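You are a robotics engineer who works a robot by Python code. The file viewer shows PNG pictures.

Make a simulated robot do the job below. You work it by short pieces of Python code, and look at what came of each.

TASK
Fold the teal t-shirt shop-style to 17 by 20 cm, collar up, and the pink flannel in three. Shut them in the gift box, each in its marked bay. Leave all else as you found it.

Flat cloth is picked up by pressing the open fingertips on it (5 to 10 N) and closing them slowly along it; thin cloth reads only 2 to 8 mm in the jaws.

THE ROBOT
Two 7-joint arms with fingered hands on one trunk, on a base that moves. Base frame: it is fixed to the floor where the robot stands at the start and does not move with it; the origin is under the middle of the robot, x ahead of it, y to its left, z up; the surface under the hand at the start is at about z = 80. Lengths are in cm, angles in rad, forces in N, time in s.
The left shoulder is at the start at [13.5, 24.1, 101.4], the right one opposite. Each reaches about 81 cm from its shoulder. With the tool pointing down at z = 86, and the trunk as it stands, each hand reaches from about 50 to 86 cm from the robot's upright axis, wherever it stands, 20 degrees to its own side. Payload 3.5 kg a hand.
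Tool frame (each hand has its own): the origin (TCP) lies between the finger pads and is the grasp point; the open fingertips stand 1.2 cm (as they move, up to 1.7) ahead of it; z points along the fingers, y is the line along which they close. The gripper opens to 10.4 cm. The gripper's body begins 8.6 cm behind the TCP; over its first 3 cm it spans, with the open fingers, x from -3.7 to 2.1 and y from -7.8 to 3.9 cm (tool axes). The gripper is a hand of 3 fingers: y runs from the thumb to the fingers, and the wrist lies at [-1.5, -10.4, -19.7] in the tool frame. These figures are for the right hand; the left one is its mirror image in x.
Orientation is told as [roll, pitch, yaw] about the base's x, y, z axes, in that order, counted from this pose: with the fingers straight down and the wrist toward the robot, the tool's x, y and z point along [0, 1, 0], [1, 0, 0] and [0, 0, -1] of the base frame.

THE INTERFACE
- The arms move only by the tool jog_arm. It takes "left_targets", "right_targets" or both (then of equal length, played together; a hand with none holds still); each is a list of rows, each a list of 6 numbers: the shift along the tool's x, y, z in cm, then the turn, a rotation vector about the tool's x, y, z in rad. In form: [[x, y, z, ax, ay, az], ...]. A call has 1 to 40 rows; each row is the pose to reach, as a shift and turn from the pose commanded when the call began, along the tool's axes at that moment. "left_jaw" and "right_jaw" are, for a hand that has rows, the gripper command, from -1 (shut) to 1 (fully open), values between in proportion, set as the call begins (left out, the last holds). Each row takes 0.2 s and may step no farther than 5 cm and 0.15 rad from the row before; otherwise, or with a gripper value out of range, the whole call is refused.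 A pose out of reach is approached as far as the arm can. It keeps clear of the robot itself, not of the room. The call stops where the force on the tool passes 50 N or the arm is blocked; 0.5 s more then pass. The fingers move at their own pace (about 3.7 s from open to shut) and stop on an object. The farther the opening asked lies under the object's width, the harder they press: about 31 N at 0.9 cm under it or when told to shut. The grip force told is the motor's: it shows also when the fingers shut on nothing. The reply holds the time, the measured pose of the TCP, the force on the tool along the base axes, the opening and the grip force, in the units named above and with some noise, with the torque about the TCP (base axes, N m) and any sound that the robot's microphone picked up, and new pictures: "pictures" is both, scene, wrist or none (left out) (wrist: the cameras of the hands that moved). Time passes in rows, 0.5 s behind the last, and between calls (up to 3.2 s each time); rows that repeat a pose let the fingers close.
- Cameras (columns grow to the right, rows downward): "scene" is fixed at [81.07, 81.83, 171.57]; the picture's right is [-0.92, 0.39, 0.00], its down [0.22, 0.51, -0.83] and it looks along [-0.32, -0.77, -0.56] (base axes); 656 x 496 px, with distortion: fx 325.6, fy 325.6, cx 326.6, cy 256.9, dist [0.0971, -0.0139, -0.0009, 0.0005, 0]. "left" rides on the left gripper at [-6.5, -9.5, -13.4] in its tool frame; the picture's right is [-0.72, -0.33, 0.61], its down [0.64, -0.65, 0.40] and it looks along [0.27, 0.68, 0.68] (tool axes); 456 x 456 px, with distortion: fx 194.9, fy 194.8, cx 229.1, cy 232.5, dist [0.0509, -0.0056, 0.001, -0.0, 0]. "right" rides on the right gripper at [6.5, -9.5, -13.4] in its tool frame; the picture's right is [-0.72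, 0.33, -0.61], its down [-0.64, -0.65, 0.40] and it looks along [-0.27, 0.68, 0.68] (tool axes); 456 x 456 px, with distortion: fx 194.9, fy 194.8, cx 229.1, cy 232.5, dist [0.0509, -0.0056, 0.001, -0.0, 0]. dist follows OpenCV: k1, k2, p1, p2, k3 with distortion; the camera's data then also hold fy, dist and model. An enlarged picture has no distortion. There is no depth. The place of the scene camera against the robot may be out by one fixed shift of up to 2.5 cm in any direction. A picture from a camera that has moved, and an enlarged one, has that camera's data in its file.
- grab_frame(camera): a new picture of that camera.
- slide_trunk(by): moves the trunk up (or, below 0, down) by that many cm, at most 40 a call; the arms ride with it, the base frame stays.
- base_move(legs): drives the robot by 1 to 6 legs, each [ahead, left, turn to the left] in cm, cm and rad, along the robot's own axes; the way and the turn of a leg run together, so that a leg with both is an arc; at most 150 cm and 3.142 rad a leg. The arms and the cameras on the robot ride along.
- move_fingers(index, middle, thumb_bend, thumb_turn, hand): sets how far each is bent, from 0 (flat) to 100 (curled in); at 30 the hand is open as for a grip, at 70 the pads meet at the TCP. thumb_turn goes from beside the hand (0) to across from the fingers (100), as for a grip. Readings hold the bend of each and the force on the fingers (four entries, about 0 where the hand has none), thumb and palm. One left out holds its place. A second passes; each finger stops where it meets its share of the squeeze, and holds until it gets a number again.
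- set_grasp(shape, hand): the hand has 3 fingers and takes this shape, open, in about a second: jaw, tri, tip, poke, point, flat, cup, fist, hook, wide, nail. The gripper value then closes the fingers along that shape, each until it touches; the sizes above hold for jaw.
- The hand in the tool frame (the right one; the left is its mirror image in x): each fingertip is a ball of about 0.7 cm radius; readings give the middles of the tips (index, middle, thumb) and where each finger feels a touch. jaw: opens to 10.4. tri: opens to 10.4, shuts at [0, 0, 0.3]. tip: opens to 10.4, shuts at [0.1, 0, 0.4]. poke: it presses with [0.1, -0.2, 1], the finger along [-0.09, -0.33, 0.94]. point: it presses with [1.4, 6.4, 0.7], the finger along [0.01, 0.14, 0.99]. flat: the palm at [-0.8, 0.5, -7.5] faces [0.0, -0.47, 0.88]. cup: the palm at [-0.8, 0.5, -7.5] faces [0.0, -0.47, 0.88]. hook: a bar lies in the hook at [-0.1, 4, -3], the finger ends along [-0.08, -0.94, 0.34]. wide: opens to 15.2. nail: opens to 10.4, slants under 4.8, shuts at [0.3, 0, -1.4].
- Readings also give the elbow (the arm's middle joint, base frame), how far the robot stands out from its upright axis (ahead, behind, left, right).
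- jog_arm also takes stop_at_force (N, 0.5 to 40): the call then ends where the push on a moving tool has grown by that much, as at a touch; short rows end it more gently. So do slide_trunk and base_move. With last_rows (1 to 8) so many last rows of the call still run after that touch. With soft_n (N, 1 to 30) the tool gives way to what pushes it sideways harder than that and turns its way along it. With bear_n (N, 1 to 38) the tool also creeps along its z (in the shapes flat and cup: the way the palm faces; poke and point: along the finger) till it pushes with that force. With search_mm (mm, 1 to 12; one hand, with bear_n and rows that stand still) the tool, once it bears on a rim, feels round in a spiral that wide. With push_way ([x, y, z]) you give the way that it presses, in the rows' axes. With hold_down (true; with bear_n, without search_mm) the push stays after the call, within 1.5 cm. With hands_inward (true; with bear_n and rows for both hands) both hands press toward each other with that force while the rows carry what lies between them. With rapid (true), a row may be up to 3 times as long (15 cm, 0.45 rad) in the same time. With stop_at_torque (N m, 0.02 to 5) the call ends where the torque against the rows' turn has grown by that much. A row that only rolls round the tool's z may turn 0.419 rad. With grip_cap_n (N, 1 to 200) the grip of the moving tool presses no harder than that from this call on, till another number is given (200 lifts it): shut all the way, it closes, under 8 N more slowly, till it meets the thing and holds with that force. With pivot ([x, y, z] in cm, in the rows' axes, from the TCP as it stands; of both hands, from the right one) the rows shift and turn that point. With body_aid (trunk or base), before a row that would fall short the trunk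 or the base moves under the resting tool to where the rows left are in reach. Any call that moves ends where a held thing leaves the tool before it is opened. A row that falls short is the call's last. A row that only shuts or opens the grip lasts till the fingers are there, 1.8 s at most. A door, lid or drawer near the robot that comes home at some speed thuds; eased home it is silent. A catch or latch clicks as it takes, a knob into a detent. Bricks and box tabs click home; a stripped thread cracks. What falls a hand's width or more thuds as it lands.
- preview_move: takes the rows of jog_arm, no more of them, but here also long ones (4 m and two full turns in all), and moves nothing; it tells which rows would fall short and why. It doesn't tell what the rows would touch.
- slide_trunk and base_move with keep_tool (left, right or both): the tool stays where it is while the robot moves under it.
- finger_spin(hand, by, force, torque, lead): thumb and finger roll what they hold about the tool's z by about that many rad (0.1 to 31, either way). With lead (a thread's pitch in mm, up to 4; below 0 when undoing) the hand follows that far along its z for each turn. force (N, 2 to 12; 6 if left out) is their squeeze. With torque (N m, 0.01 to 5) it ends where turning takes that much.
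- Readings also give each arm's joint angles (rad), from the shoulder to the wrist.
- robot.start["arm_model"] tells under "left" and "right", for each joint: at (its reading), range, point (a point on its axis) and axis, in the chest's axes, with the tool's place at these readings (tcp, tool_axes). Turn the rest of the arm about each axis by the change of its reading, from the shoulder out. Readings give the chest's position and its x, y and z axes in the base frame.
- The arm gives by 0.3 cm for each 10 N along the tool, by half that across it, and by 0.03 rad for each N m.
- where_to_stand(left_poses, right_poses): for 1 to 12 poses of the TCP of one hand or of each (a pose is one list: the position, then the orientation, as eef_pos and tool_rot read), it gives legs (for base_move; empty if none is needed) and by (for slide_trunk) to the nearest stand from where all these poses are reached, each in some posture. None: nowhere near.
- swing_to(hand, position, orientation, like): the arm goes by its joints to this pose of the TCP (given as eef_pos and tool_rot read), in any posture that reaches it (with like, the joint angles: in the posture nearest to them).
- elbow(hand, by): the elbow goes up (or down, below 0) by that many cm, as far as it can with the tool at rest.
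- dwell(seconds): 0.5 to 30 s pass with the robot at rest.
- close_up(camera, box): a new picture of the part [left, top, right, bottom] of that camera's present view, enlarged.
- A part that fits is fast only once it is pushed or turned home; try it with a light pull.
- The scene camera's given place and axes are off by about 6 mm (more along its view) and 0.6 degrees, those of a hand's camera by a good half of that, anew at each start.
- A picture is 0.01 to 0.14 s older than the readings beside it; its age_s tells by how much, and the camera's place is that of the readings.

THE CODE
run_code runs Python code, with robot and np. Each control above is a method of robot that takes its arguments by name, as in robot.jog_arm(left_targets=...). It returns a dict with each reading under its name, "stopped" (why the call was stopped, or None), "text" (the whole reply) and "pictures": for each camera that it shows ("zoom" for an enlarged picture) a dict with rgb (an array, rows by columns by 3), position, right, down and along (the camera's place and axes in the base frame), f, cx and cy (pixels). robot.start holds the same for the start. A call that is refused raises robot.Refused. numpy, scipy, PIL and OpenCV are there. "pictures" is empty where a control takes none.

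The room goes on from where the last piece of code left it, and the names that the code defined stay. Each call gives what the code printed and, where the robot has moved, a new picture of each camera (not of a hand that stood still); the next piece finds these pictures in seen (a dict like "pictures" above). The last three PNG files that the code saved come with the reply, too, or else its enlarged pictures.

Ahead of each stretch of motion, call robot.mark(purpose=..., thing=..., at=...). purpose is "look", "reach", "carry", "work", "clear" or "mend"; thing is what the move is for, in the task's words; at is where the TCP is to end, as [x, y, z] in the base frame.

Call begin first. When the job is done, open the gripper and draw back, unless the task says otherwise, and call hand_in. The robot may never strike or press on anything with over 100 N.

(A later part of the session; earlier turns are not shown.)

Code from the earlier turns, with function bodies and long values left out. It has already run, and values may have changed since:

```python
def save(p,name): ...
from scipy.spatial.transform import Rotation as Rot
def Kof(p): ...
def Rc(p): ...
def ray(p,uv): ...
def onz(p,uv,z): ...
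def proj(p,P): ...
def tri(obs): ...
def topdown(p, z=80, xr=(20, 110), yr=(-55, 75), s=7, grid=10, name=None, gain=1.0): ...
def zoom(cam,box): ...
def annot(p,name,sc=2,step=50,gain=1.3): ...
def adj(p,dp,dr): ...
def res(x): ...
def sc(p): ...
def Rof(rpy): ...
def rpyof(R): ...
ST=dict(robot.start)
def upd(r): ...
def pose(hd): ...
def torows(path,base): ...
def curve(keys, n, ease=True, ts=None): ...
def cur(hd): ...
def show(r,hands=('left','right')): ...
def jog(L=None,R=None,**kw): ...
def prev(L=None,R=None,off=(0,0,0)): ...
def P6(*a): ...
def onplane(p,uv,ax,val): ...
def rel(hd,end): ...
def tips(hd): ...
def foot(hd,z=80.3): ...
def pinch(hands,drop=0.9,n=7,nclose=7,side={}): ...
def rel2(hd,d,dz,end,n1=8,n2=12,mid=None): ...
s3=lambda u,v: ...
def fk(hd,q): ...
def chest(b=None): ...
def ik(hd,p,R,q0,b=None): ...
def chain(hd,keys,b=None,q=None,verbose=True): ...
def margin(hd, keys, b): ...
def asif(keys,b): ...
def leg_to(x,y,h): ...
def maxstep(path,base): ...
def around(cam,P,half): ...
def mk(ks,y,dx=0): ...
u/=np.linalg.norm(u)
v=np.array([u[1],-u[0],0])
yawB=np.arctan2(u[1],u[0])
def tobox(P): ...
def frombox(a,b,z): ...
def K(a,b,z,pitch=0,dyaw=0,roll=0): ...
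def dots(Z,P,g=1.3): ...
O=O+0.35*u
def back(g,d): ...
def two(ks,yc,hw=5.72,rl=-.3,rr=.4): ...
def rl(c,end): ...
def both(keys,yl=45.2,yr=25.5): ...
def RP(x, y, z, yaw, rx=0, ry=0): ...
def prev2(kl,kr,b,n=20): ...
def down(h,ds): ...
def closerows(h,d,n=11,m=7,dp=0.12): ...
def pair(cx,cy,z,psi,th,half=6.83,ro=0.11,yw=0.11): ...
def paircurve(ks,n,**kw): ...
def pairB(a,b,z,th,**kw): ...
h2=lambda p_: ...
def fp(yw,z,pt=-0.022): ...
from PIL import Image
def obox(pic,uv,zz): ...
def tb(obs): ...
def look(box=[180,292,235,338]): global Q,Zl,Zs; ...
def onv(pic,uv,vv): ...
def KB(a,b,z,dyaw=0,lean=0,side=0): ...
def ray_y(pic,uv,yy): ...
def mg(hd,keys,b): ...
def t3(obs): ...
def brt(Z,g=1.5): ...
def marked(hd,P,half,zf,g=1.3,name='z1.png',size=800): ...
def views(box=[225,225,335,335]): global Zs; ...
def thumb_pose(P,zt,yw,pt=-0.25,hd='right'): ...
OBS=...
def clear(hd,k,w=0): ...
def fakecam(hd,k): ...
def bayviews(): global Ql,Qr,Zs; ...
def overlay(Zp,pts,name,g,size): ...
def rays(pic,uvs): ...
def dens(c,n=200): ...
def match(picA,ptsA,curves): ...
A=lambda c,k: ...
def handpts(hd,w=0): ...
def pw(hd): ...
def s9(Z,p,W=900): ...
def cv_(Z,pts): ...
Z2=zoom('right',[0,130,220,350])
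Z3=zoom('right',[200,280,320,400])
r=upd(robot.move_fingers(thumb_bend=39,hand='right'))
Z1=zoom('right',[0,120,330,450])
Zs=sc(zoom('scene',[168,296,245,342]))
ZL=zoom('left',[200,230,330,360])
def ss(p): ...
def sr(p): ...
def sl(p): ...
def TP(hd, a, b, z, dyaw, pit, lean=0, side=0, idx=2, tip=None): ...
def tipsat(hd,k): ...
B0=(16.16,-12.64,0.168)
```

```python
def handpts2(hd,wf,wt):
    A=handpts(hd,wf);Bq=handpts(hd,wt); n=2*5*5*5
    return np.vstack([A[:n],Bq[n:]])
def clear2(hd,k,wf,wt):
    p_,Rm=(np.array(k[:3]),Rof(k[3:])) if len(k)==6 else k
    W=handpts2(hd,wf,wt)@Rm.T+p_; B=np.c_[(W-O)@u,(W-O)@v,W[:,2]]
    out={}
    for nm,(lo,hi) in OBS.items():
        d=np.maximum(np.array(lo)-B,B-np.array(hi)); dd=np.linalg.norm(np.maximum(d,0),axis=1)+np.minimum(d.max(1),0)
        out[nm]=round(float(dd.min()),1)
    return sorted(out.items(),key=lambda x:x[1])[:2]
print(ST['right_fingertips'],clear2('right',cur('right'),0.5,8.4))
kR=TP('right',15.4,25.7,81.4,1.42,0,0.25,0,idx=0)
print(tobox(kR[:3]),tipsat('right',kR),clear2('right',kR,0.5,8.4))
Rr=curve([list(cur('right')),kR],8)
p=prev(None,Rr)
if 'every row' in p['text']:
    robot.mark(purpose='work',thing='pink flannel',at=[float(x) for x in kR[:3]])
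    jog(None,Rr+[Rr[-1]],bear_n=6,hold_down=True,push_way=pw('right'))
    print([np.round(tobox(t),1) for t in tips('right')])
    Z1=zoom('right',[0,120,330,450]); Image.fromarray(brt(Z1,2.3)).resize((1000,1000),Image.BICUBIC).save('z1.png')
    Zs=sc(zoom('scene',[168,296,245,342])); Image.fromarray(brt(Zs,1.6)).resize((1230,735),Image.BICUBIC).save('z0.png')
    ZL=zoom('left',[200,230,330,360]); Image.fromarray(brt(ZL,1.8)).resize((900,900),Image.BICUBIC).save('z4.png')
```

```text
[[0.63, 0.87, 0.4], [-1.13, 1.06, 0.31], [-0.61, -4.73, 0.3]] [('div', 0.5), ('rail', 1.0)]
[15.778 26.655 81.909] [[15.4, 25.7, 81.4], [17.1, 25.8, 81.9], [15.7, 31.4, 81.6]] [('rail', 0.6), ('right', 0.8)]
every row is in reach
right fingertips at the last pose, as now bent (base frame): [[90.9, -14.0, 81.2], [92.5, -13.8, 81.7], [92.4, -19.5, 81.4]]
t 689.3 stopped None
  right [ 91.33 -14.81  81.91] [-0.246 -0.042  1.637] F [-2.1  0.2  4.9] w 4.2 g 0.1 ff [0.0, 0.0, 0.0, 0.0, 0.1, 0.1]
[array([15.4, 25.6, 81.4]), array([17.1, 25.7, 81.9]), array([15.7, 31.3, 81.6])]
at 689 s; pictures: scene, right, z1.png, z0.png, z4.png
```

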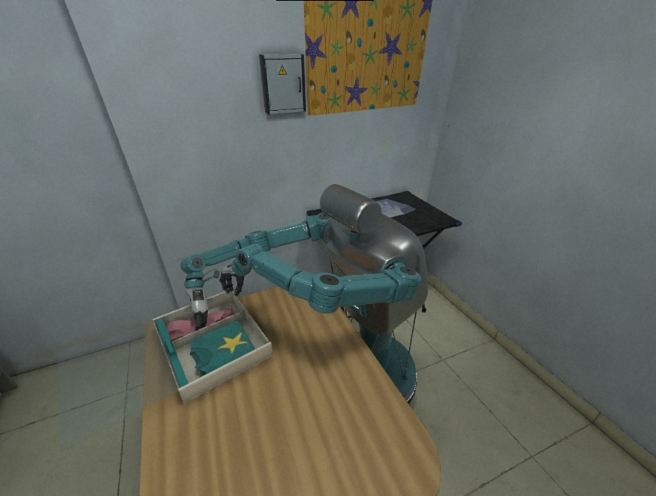

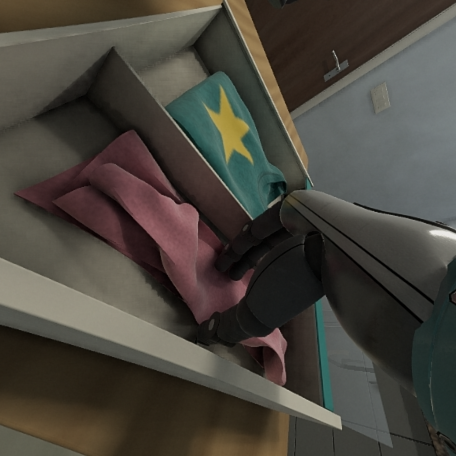

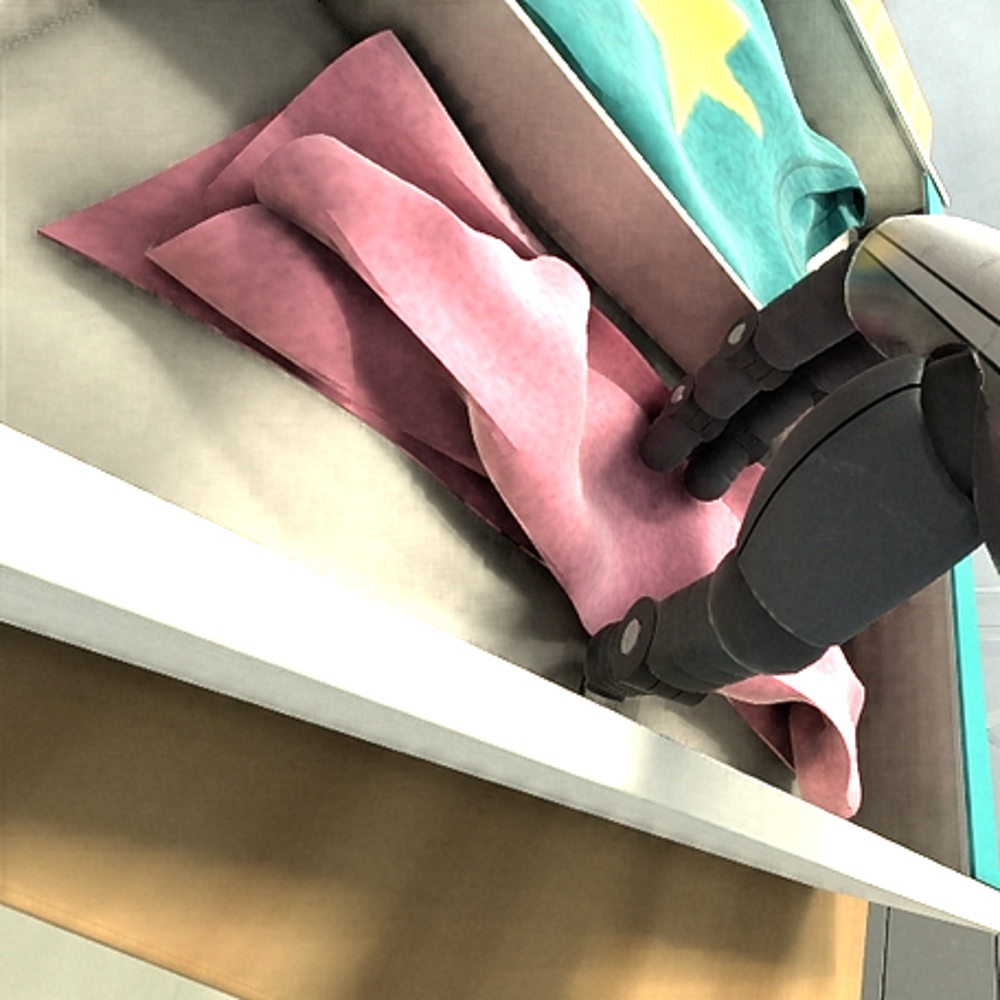

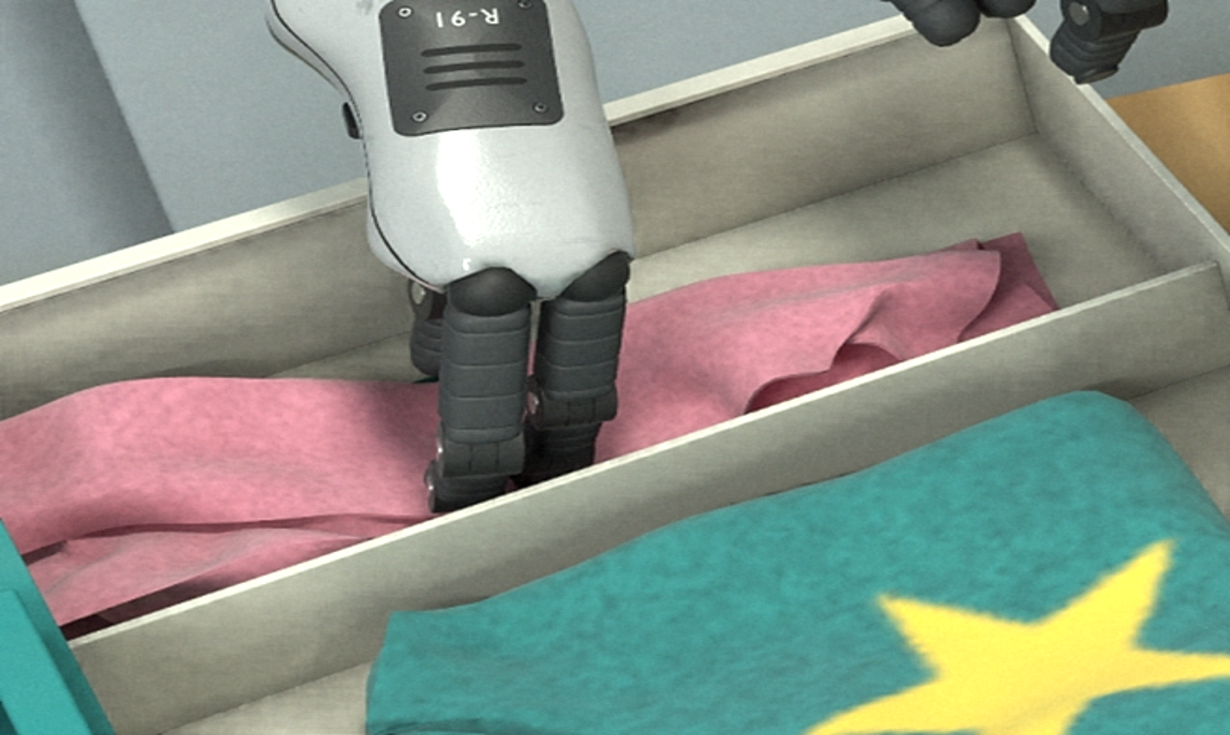

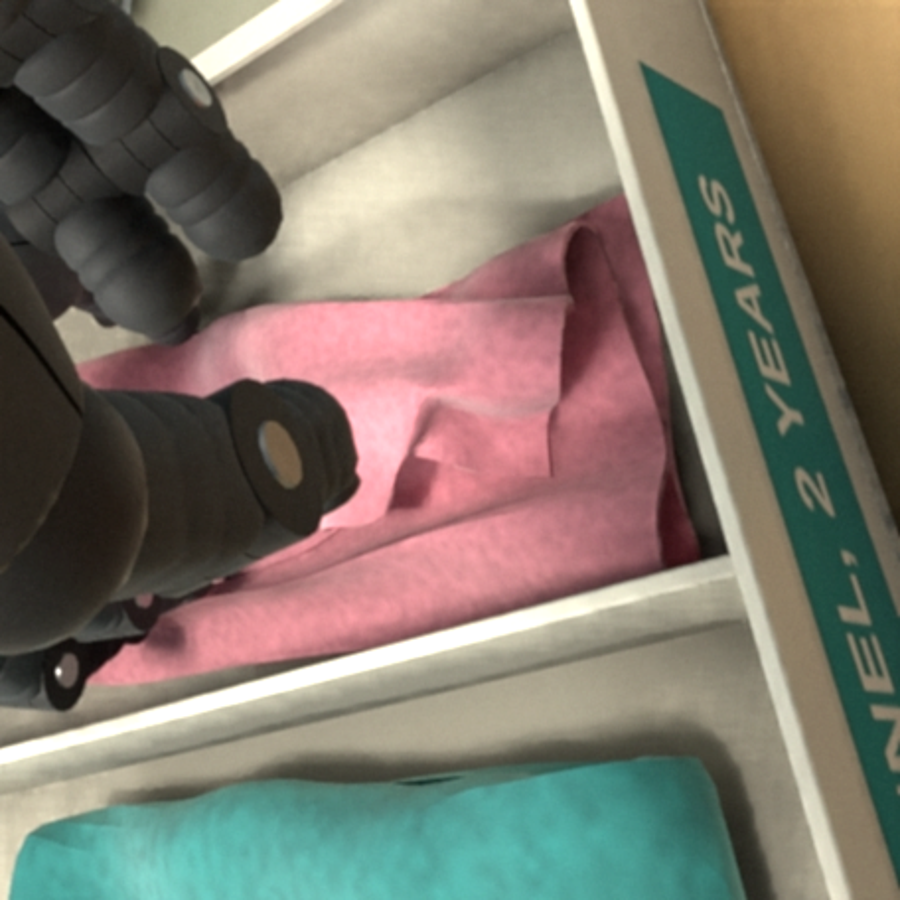

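```python
print('corner',tb([(Zs,ss((958,341))),(ZL,sl((551,477)))]))
print('peak',tb([(Zs,ss((880,290))),(ZL,sl((428,400)))]))
print('valley',tb([(Zs,ss((868,340))),(ZL,sl((418,455)))]))
print('nose',tb([(Zs,ss((998,252))),(Z1,sr((256,185))),(ZL,sl((569,297)))]))
print('shoulder',tb([(Zs,ss((990,297))),(ZL,sl((553,410)))]))
print('oldfold',tb([(Zs,ss((975,241))),(Z1,sr((146,254))),(ZL,sl((582,222)))]))
print('leftfold',tb([(Z1,sr((388,31))),(ZL,sl((660,535)))]))
DY,PT=-0.8,-0.2
for (a_,b_) in ((5.4,25.5),(3.0,24.2),(2.7,24.0)):
    k=TP('left',a_,b_,81.55,DY,PT); print(clear2('left',k,1.9,1.9),mg('left',[k],B0),tipsat('left',k))
```

```text
corner (array([ 5.7, 24.3, 81.9]), array([0.37, 0.37]))
peak (array([ 6.9, 25.8, 83.5]), array([0.21, 0.21]))
valley (array([ 7.8, 24.9, 82.7]), array([0.04, 0.04]))
nose (array([ 4.1, 27.5, 81.9]), array([0.41, 0.33, 0.34]))
shoulder (array([ 4.7, 25. , 82.6]), array([0.17, 0.17]))
oldfold (array([ 3.9, 29.3, 81. ]), array([0.28, 0.19, 0.33]))
leftfold (array([ 3.7, 22.5, 81.8]), array([0.11, 0.11]))
[('div', 1.3), ('front', 2.1)] (0.0, 50.6, 0.4) [[7.3, 28.2, 82.3], [8.5, 27.0, 82.2], [5.4, 25.5, 81.6]]
[('front', 0.1), ('div', 0.2)] (0.0, 47.9, 0.47) [[4.9, 26.9, 82.3], [6.1, 25.7, 82.2], [3.0, 24.2, 81.6]]
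[('front', -0.2), ('div', 0.0)] (0.0, 47.5, 0.48) [[4.6, 26.7, 82.3], [5.8, 25.5, 82.2], [2.7, 24.0, 81.6]]
at 689 s; pictures: none, as the robot has not moved
```

```python
DY,PT=-0.8,-0.2
ks=[list(cur('left')),TP('left',4.9,25.7,87.5,DY-0.05,PT),TP('left',5.1,25.8,84.0,DY,PT),TP('left',5.4,25.8,82.1,DY,PT)]
Ll=curve(ks,13)
print([clear('left',k,1.9) for k in Ll])
p=prev(Ll,None)
if 'every row' in p['text']:
    robot.mark(purpose='reach',thing='pink flannel',at=[float(x) for x in ks[-1][:3]])
    jog(Ll,None); show(ST|{'stopped':None},['right'])
    print([np.round(tobox(t),1) for t in tips('left')])
    Z1=zoom('right',[0,120,260,380]); Image.fromarray(brt(Z1,2.3)).resize((1000,1000),Image.BICUBIC).save('z1.png')
    Zs=sc(zoom('scene',[168,296,245,342])); Image.fromarray(brt(Zs,1.6)).resize((1230,735),Image.BICUBIC).save('z0.png')
    ZL=zoom('left',[170,200,330,360]); Image.fromarray(brt(ZL,1.8)).resize((900,900),Image.BICUBIC).save('z4.png')
```

```text
[('front', 6.6, 91.8), ('front', 6.6, 91.7), ('front', 6.4, 91.4), ('front', 6.2, 90.9), ('front', 5.8, 90.3), ('front', 5.4, 89.5), ('front', 5.0, 88.6), ('rail', 4.3, 87.6), ('rail', 3.7, 86.6), ('front', 3.2, 85.3), ('div', 2.4, 83.8), ('div', 2.0, 82.6), ('div', 1.8, 81.5)]
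every row is in reach
left fingertips at the last pose, as now bent (base frame): [[83.5, -18.5, 82.6], [84.5, -17.1, 82.6], [81.1, -16.2, 82.1]]
t 693.1 stopped None
  left [ 82.45 -17.08  82.72] [ 0.    -0.199 -0.593] F [-0.6 -0.3 -0.2] w 1.89 g 0.0 ff [0.0, 0.0, 0.0, 0.1, 0.1, 0.1]
t 693.1 stopped None
  right [ 91.33 -14.77  81.9 ] [-0.246 -0.042  1.637] F [-2.   0.6  5.8] w 4.17 g 0.1 ff [0.0, 0.0, 0.1, 0.0, 0.0, 0.0]
[array([ 7.3, 28.5, 82.7]), array([ 8.5, 27.3, 82.6]), array([ 5.4, 25.8, 82. ])]
at 693 s; pictures: scene, left, z1.png, z0.png, z4.png
```

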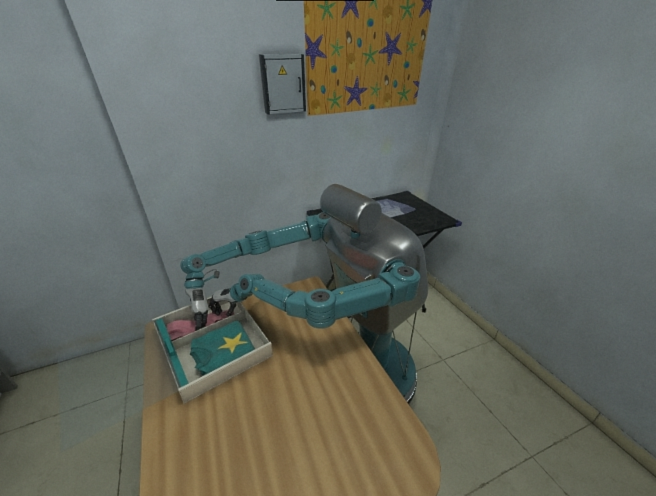

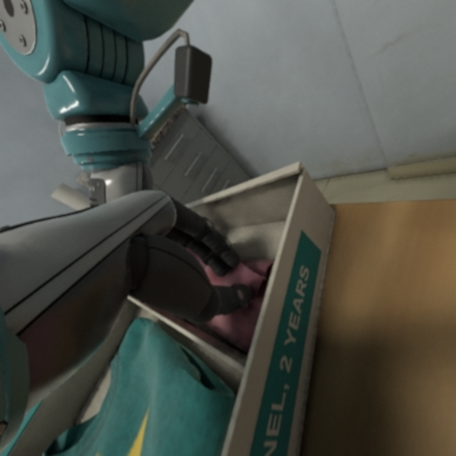

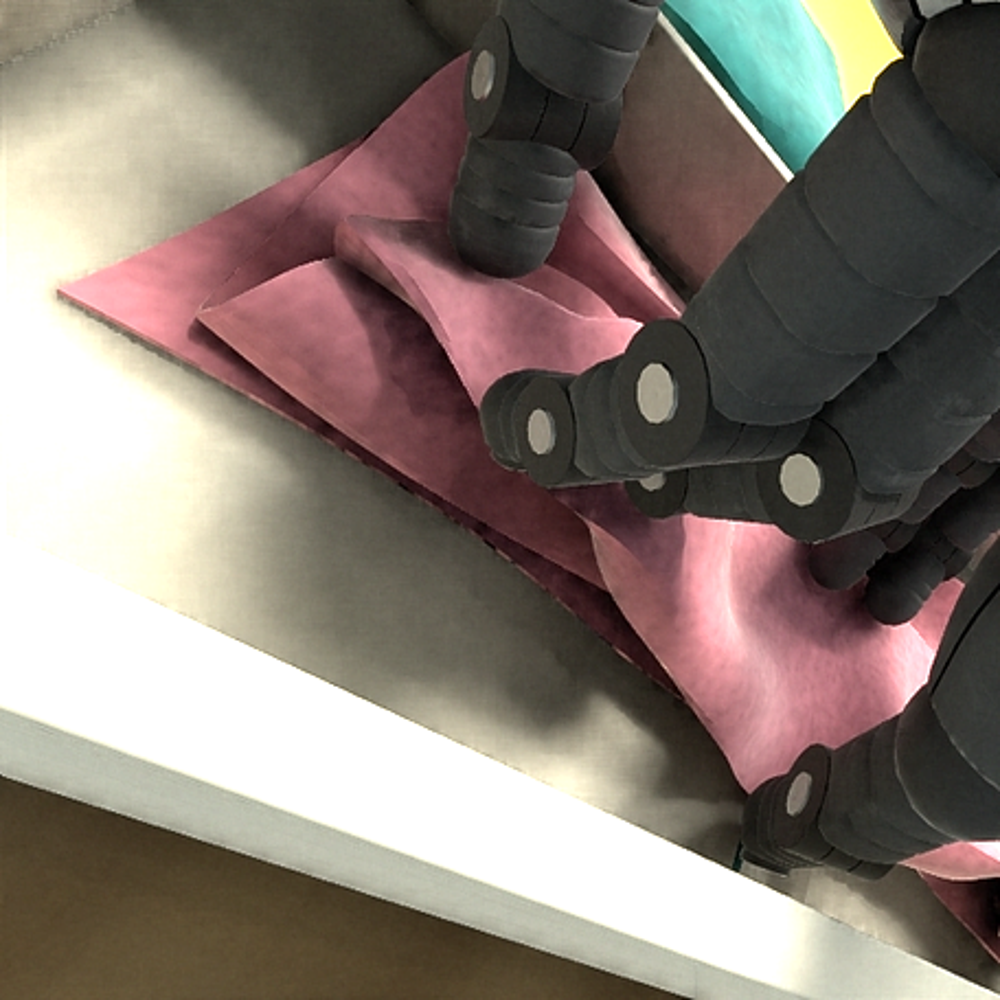

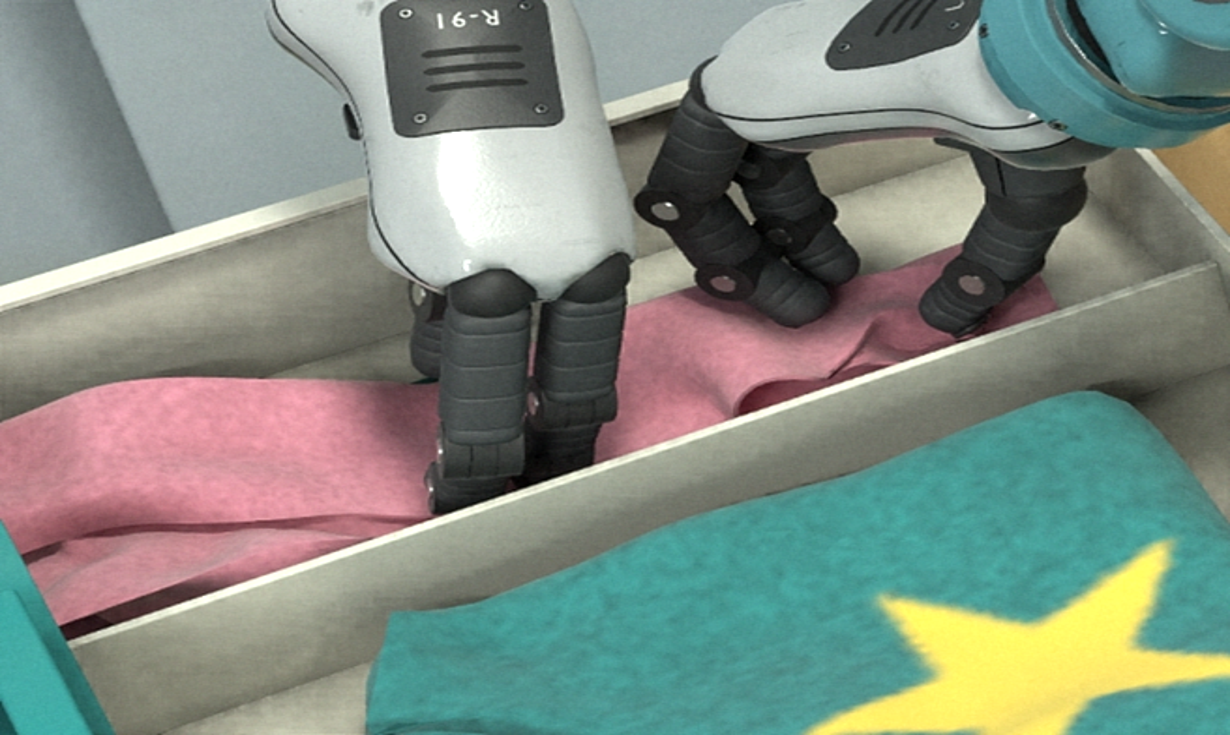

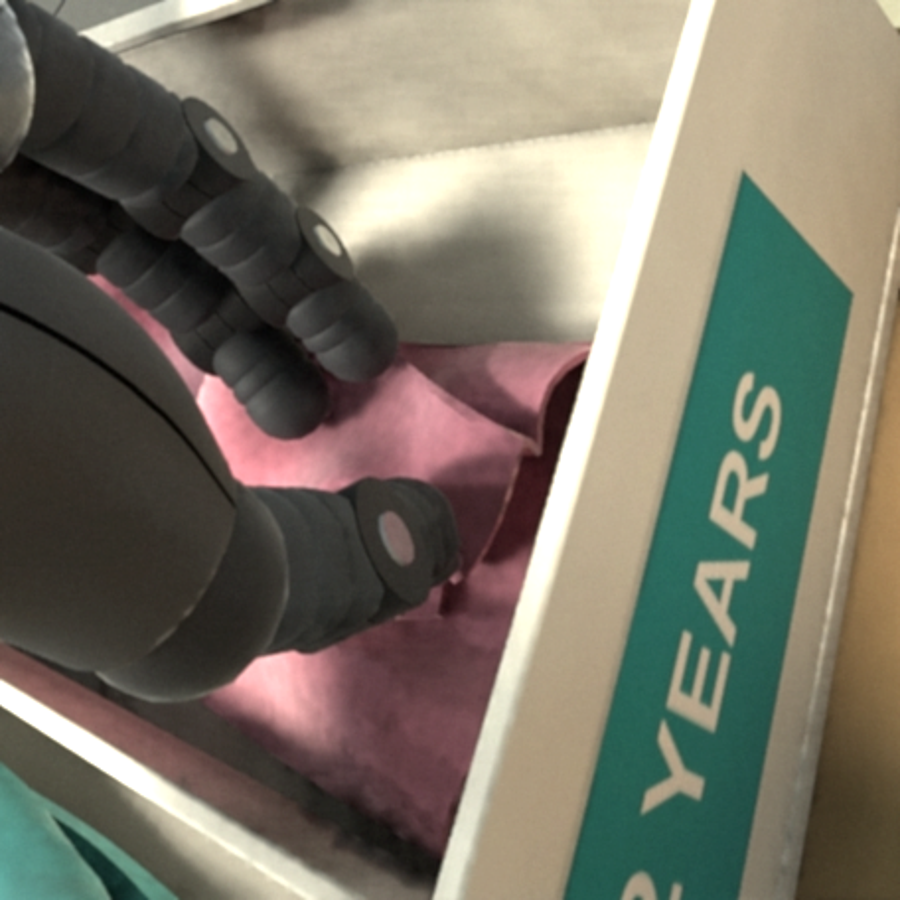

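```python
def pics3(rb=[0,120,260,380],lb=[170,200,330,360],gr=2.3,gl=1.8):
    global Z1,Zs,ZL
    Z1=zoom('right',rb); Image.fromarray(brt(Z1,gr)).resize((1000,1000),Image.BICUBIC).save('z1.png')
    Zs=sc(zoom('scene',[168,296,245,342])); Image.fromarray(brt(Zs,1.6)).resize((1230,735),Image.BICUBIC).save('z0.png')
    ZL=zoom('left',lb); Image.fromarray(brt(ZL,gl)).resize((900,900),Image.BICUBIC).save('z4.png')
def tp(h): print(h,[np.round(tobox(t),1).tolist() for t in tips(h)])
kE=TP('left',3.15,24.3,81.6,DY,PT)
robot.mark(purpose='work',thing='pink flannel',at=[float(x) for x in kE[:3]])
r=upd(robot.jog_arm(left_targets=down('left',[0.25,0.45,0.5,0.5]),bear_n=3,push_way=pw('left')));show(r);tp('left')
z_=tips('left')[2][2]
kE=TP('left',3.15,24.3,z_,DY,PT)
Ll=curve([list(cur('left')),kE],9)
jog(Ll+[Ll[-1]],None,bear_n=3,push_way=pw('left'));tp('left');tp('right')
pics3()
```

```text
t 694.0 stopped None
  left [ 82.43 -17.08  82.11] [-0.002 -0.199 -0.593] F [-1.   0.7  4.7] w 1.89 g 0.0 ff [0.0, 0.0, 0.0, 0.0, 0.0, 0.0]
  right [ 91.32 -14.78  81.9 ] [-0.248 -0.042  1.635] F [-1.5  0.6  5. ] w 4.17 g 0.1 ff [0.0, 0.0, 0.0, 0.0, 0.0, 0.0]
left [[7.3, 28.5, 82.1], [8.5, 27.3, 82.0], [5.4, 25.8, 81.4]]
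t 696.0 stopped stopped in row 8 (right hand): the held thing left the tool; the commanded pose is now the measured one
  left [ 80.68 -16.4   82.23] [ 0.002 -0.202 -0.59 ] F [ 1.  -1.   2.5] w 1.96 g 0.0 ff [0.1, 0.1, 0.0, 0.1, 0.0, 0.0]
left [[5.7, 27.5, 82.3], [6.9, 26.3, 82.2], [3.7, 24.6, 81.5]]
right [[15.4, 25.7, 81.4], [17.1, 25.6, 81.9], [15.7, 31.3, 81.6]]
at 696 s; pictures: scene, left, z1.png, z0.png, z4.png
```

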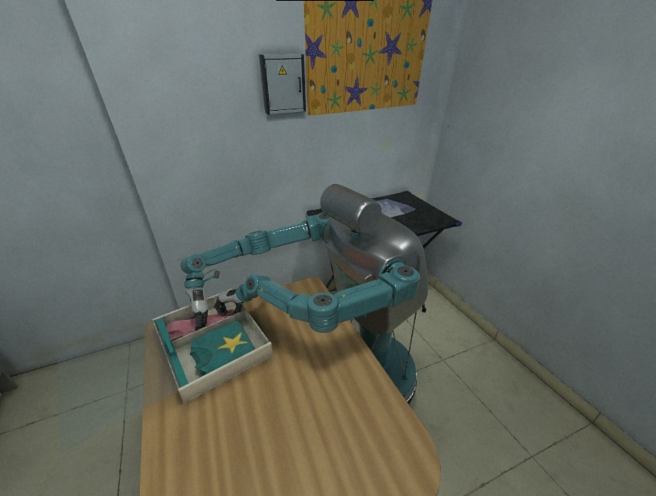

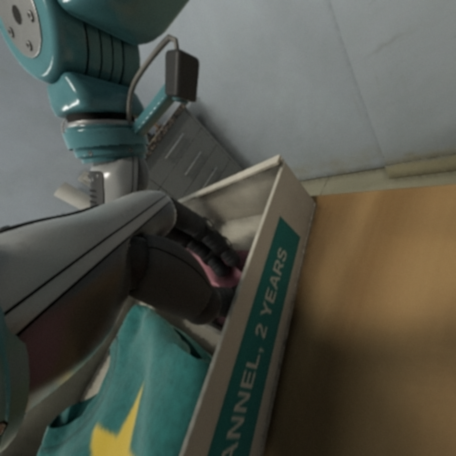

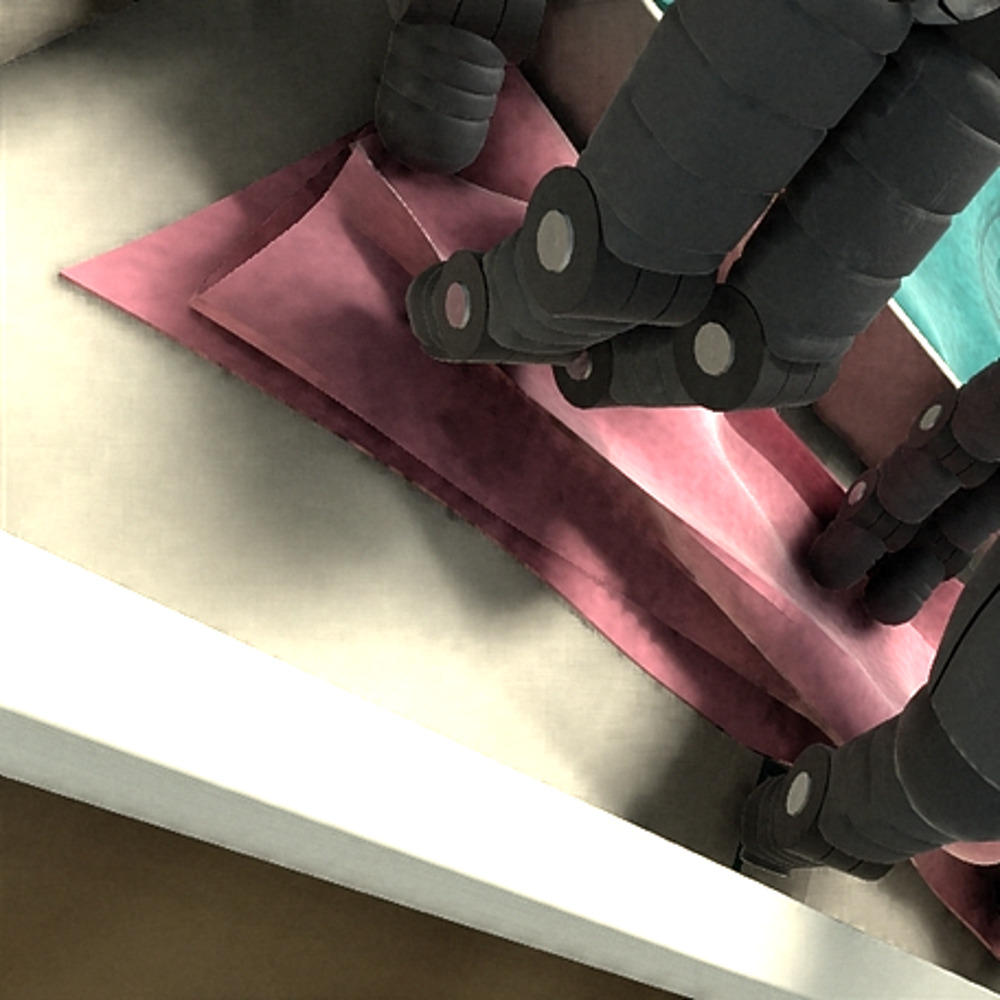

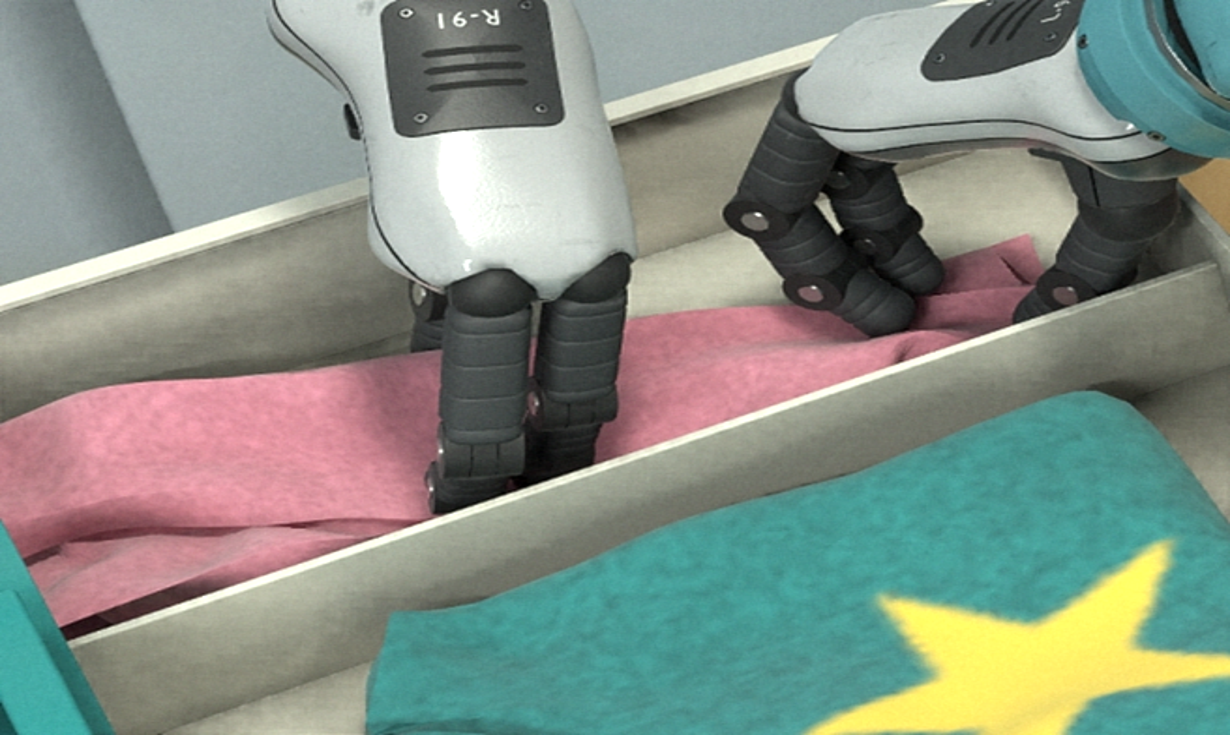

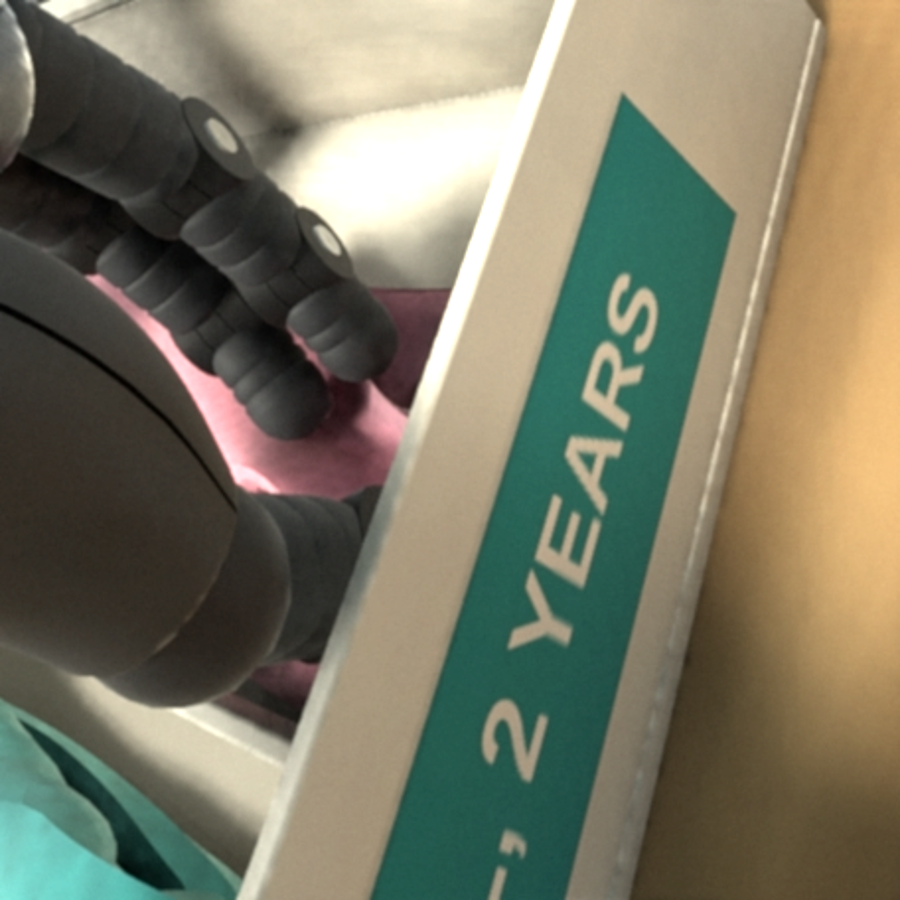

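```python
ks=[list(cur('right')),KB(15.7,26.7,84.5,1.42,0.25),KB(16.3,26.8,88.0,1.25,0.22)]
R1=curve(ks,7,ease=False)
print([clear2('right',k,0.5,8.4)[0] for k in R1])
ks2=[ks[-1],KB(18.0,27.2,89.0,0.7,0.1),KB(18.6,27.0,88.0,0.05,0.0)]
R2=curve(ks2,12)
print([clear('right',k,8) for k in R2])
p=prev(None,R1+R2)
```

```text
[('rail', 0.4), ('rail', 0.1), ('rail', 0.1), ('rail', 0.4), ('rail', 0.7), ('rail', 1.1), ('rail', 1.3)]
[('rail', 1.6, 86.7), ('rail', 1.9, 87.0), ('rail', 2.1, 87.2), ('rail', 2.3, 87.4), ('rail', 2.6, 87.6), ('rail', 2.8, 87.6), ('rail', 3.2, 87.6), ('bar', 3.1, 87.5), ('bar', 2.7, 87.4), ('bar', 2.4, 87.3), ('bar', 2.1, 87.1), ('bar', 1.9, 86.9)]
every row is in reach
right fingertips at the last pose, as now bent (base frame): [[95.0, -14.0, 87.2], [95.6, -15.6, 87.2], [90.0, -16.5, 87.3]]
at 696 s; pictures: scene
```

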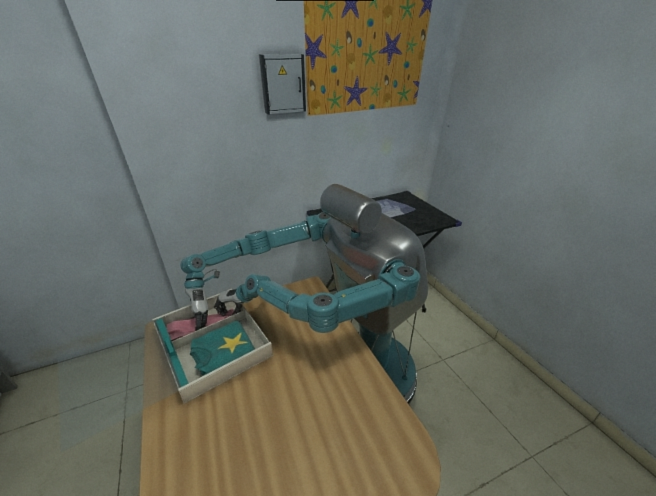

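```python
from scipy.spatial.distance import cdist
def hh(kL,wL,kR,wR):
    def W(hd,k,w):
        p_,Rm=(np.array(k[:3]),Rof(k[3:])) if len(k)==6 else k
        sx=1 if hd=='right' else -1
        body=[[sx*x,y,z] for x in(-3.7,2.1) for y,z in ((3.9,-8.6),(3.9,-11.6),(-7.8,-11.6),(0,-15),(-10,-15),(-5,-19.7),(-15,-19.7),(-10,-24))]
        return np.vstack([handpts(hd,w),body])@Rm.T+p_
    return round(float(cdist(W('left',kL,wL),W('right',kR,wR)).min()),1)
ks=[list(cur('right')),KB(15.75,26.45,83.3,1.42,0.25),KB(15.8,26.0,85.3,1.42,0.25),KB(16.3,26.3,88.0,1.25,0.22)]
R1=curve(ks,8,ease=False)
print([clear2('right',k,0.5,8.4) for k in R1])
ks2=[ks[-1],KB(18.0,27.0,89.0,0.7,0.1),KB(18.6,27.0,88.0,0.1,0.0)]
R2=curve(ks2,12)
print([clear('right',k,8) for k in R2]); print([hh(cur('left'),1.9,k,8) for k in R2])
p=prev(None,R1+R2)
if 'every row' in p['text'] and min(clear2('right',k,0.5,8.4)[0][1] for k in R1)>=0.35 and min(hh(cur('left'),1.9,k,8) for k in R2)>1.5:
    robot.mark(purpose='reach',thing='pink flannel',at=[float(x) for x in ks2[-1][:3]])
    jog(None,R1); jog(None,R2,right_jaw=0.5); tp('right'); tp('left')
    pics3(rb=[130,150,430,450])
```

```text
[[('rail', 0.6), ('right', 1.0)], [('rail', 0.6), ('right', 1.2)], [('rail', 0.8), ('right', 1.4)], [('rail', 1.0), ('right', 1.6)], [('rail', 1.2), ('right', 1.7)], [('rail', 1.4), ('right', 1.9)], [('rail', 1.6), ('right', 2.1)], [('rail', 1.7), ('right', 2.1)]]
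[('rail', 1.9, 86.7), ('rail', 2.1, 87.0), ('rail', 2.3, 87.2), ('rail', 2.5, 87.4), ('rail', 2.7, 87.6), ('rail', 2.9, 87.6), ('rail', 3.2, 87.6), ('bar', 3.1, 87.5), ('bar', 2.7, 87.4), ('bar', 2.4, 87.3), ('bar', 2.1, 87.1), ('bar', 1.8, 86.9)]
[3.8, 3.8, 4.0, 4.5, 4.7, 3.9, 3.2, 3.5, 3.5, 2.8, 2.8, 3.1]
every row is in reach
right fingertips at the last pose, as now bent (base frame): [[94.9, -13.9, 87.2], [95.6, -15.5, 87.2], [90.1, -16.8, 87.3]]
t 698.0 stopped None
  right [ 91.9  -14.53  87.62] [-0.206 -0.061  1.468] F [-0.2  0.6 -0.1] w 4.38 g 0.1 ff [0.0, 0.0, 0.1, 0.0, 0.0, 0.0]
t 700.9 stopped None
  right [ 94.25 -14.71  87.98] [-0.002 -0.005  0.304] F [ 0.3  0.3 -0.1] w 7.77 g 0.0 ff [0.1, 0.0, 0.0, 0.0, 0.1, 0.0]
right [[23.1, 26.1, 87.6], [23.3, 27.7, 87.6], [13.9, 27.5, 87.7]]
left [[5.5, 27.2, 82.0], [6.8, 26.0, 81.9], [4.2, 25.1, 81.6]]
at 701 s; pictures: scene, right, left, z1.png, z0.png, z4.png
```

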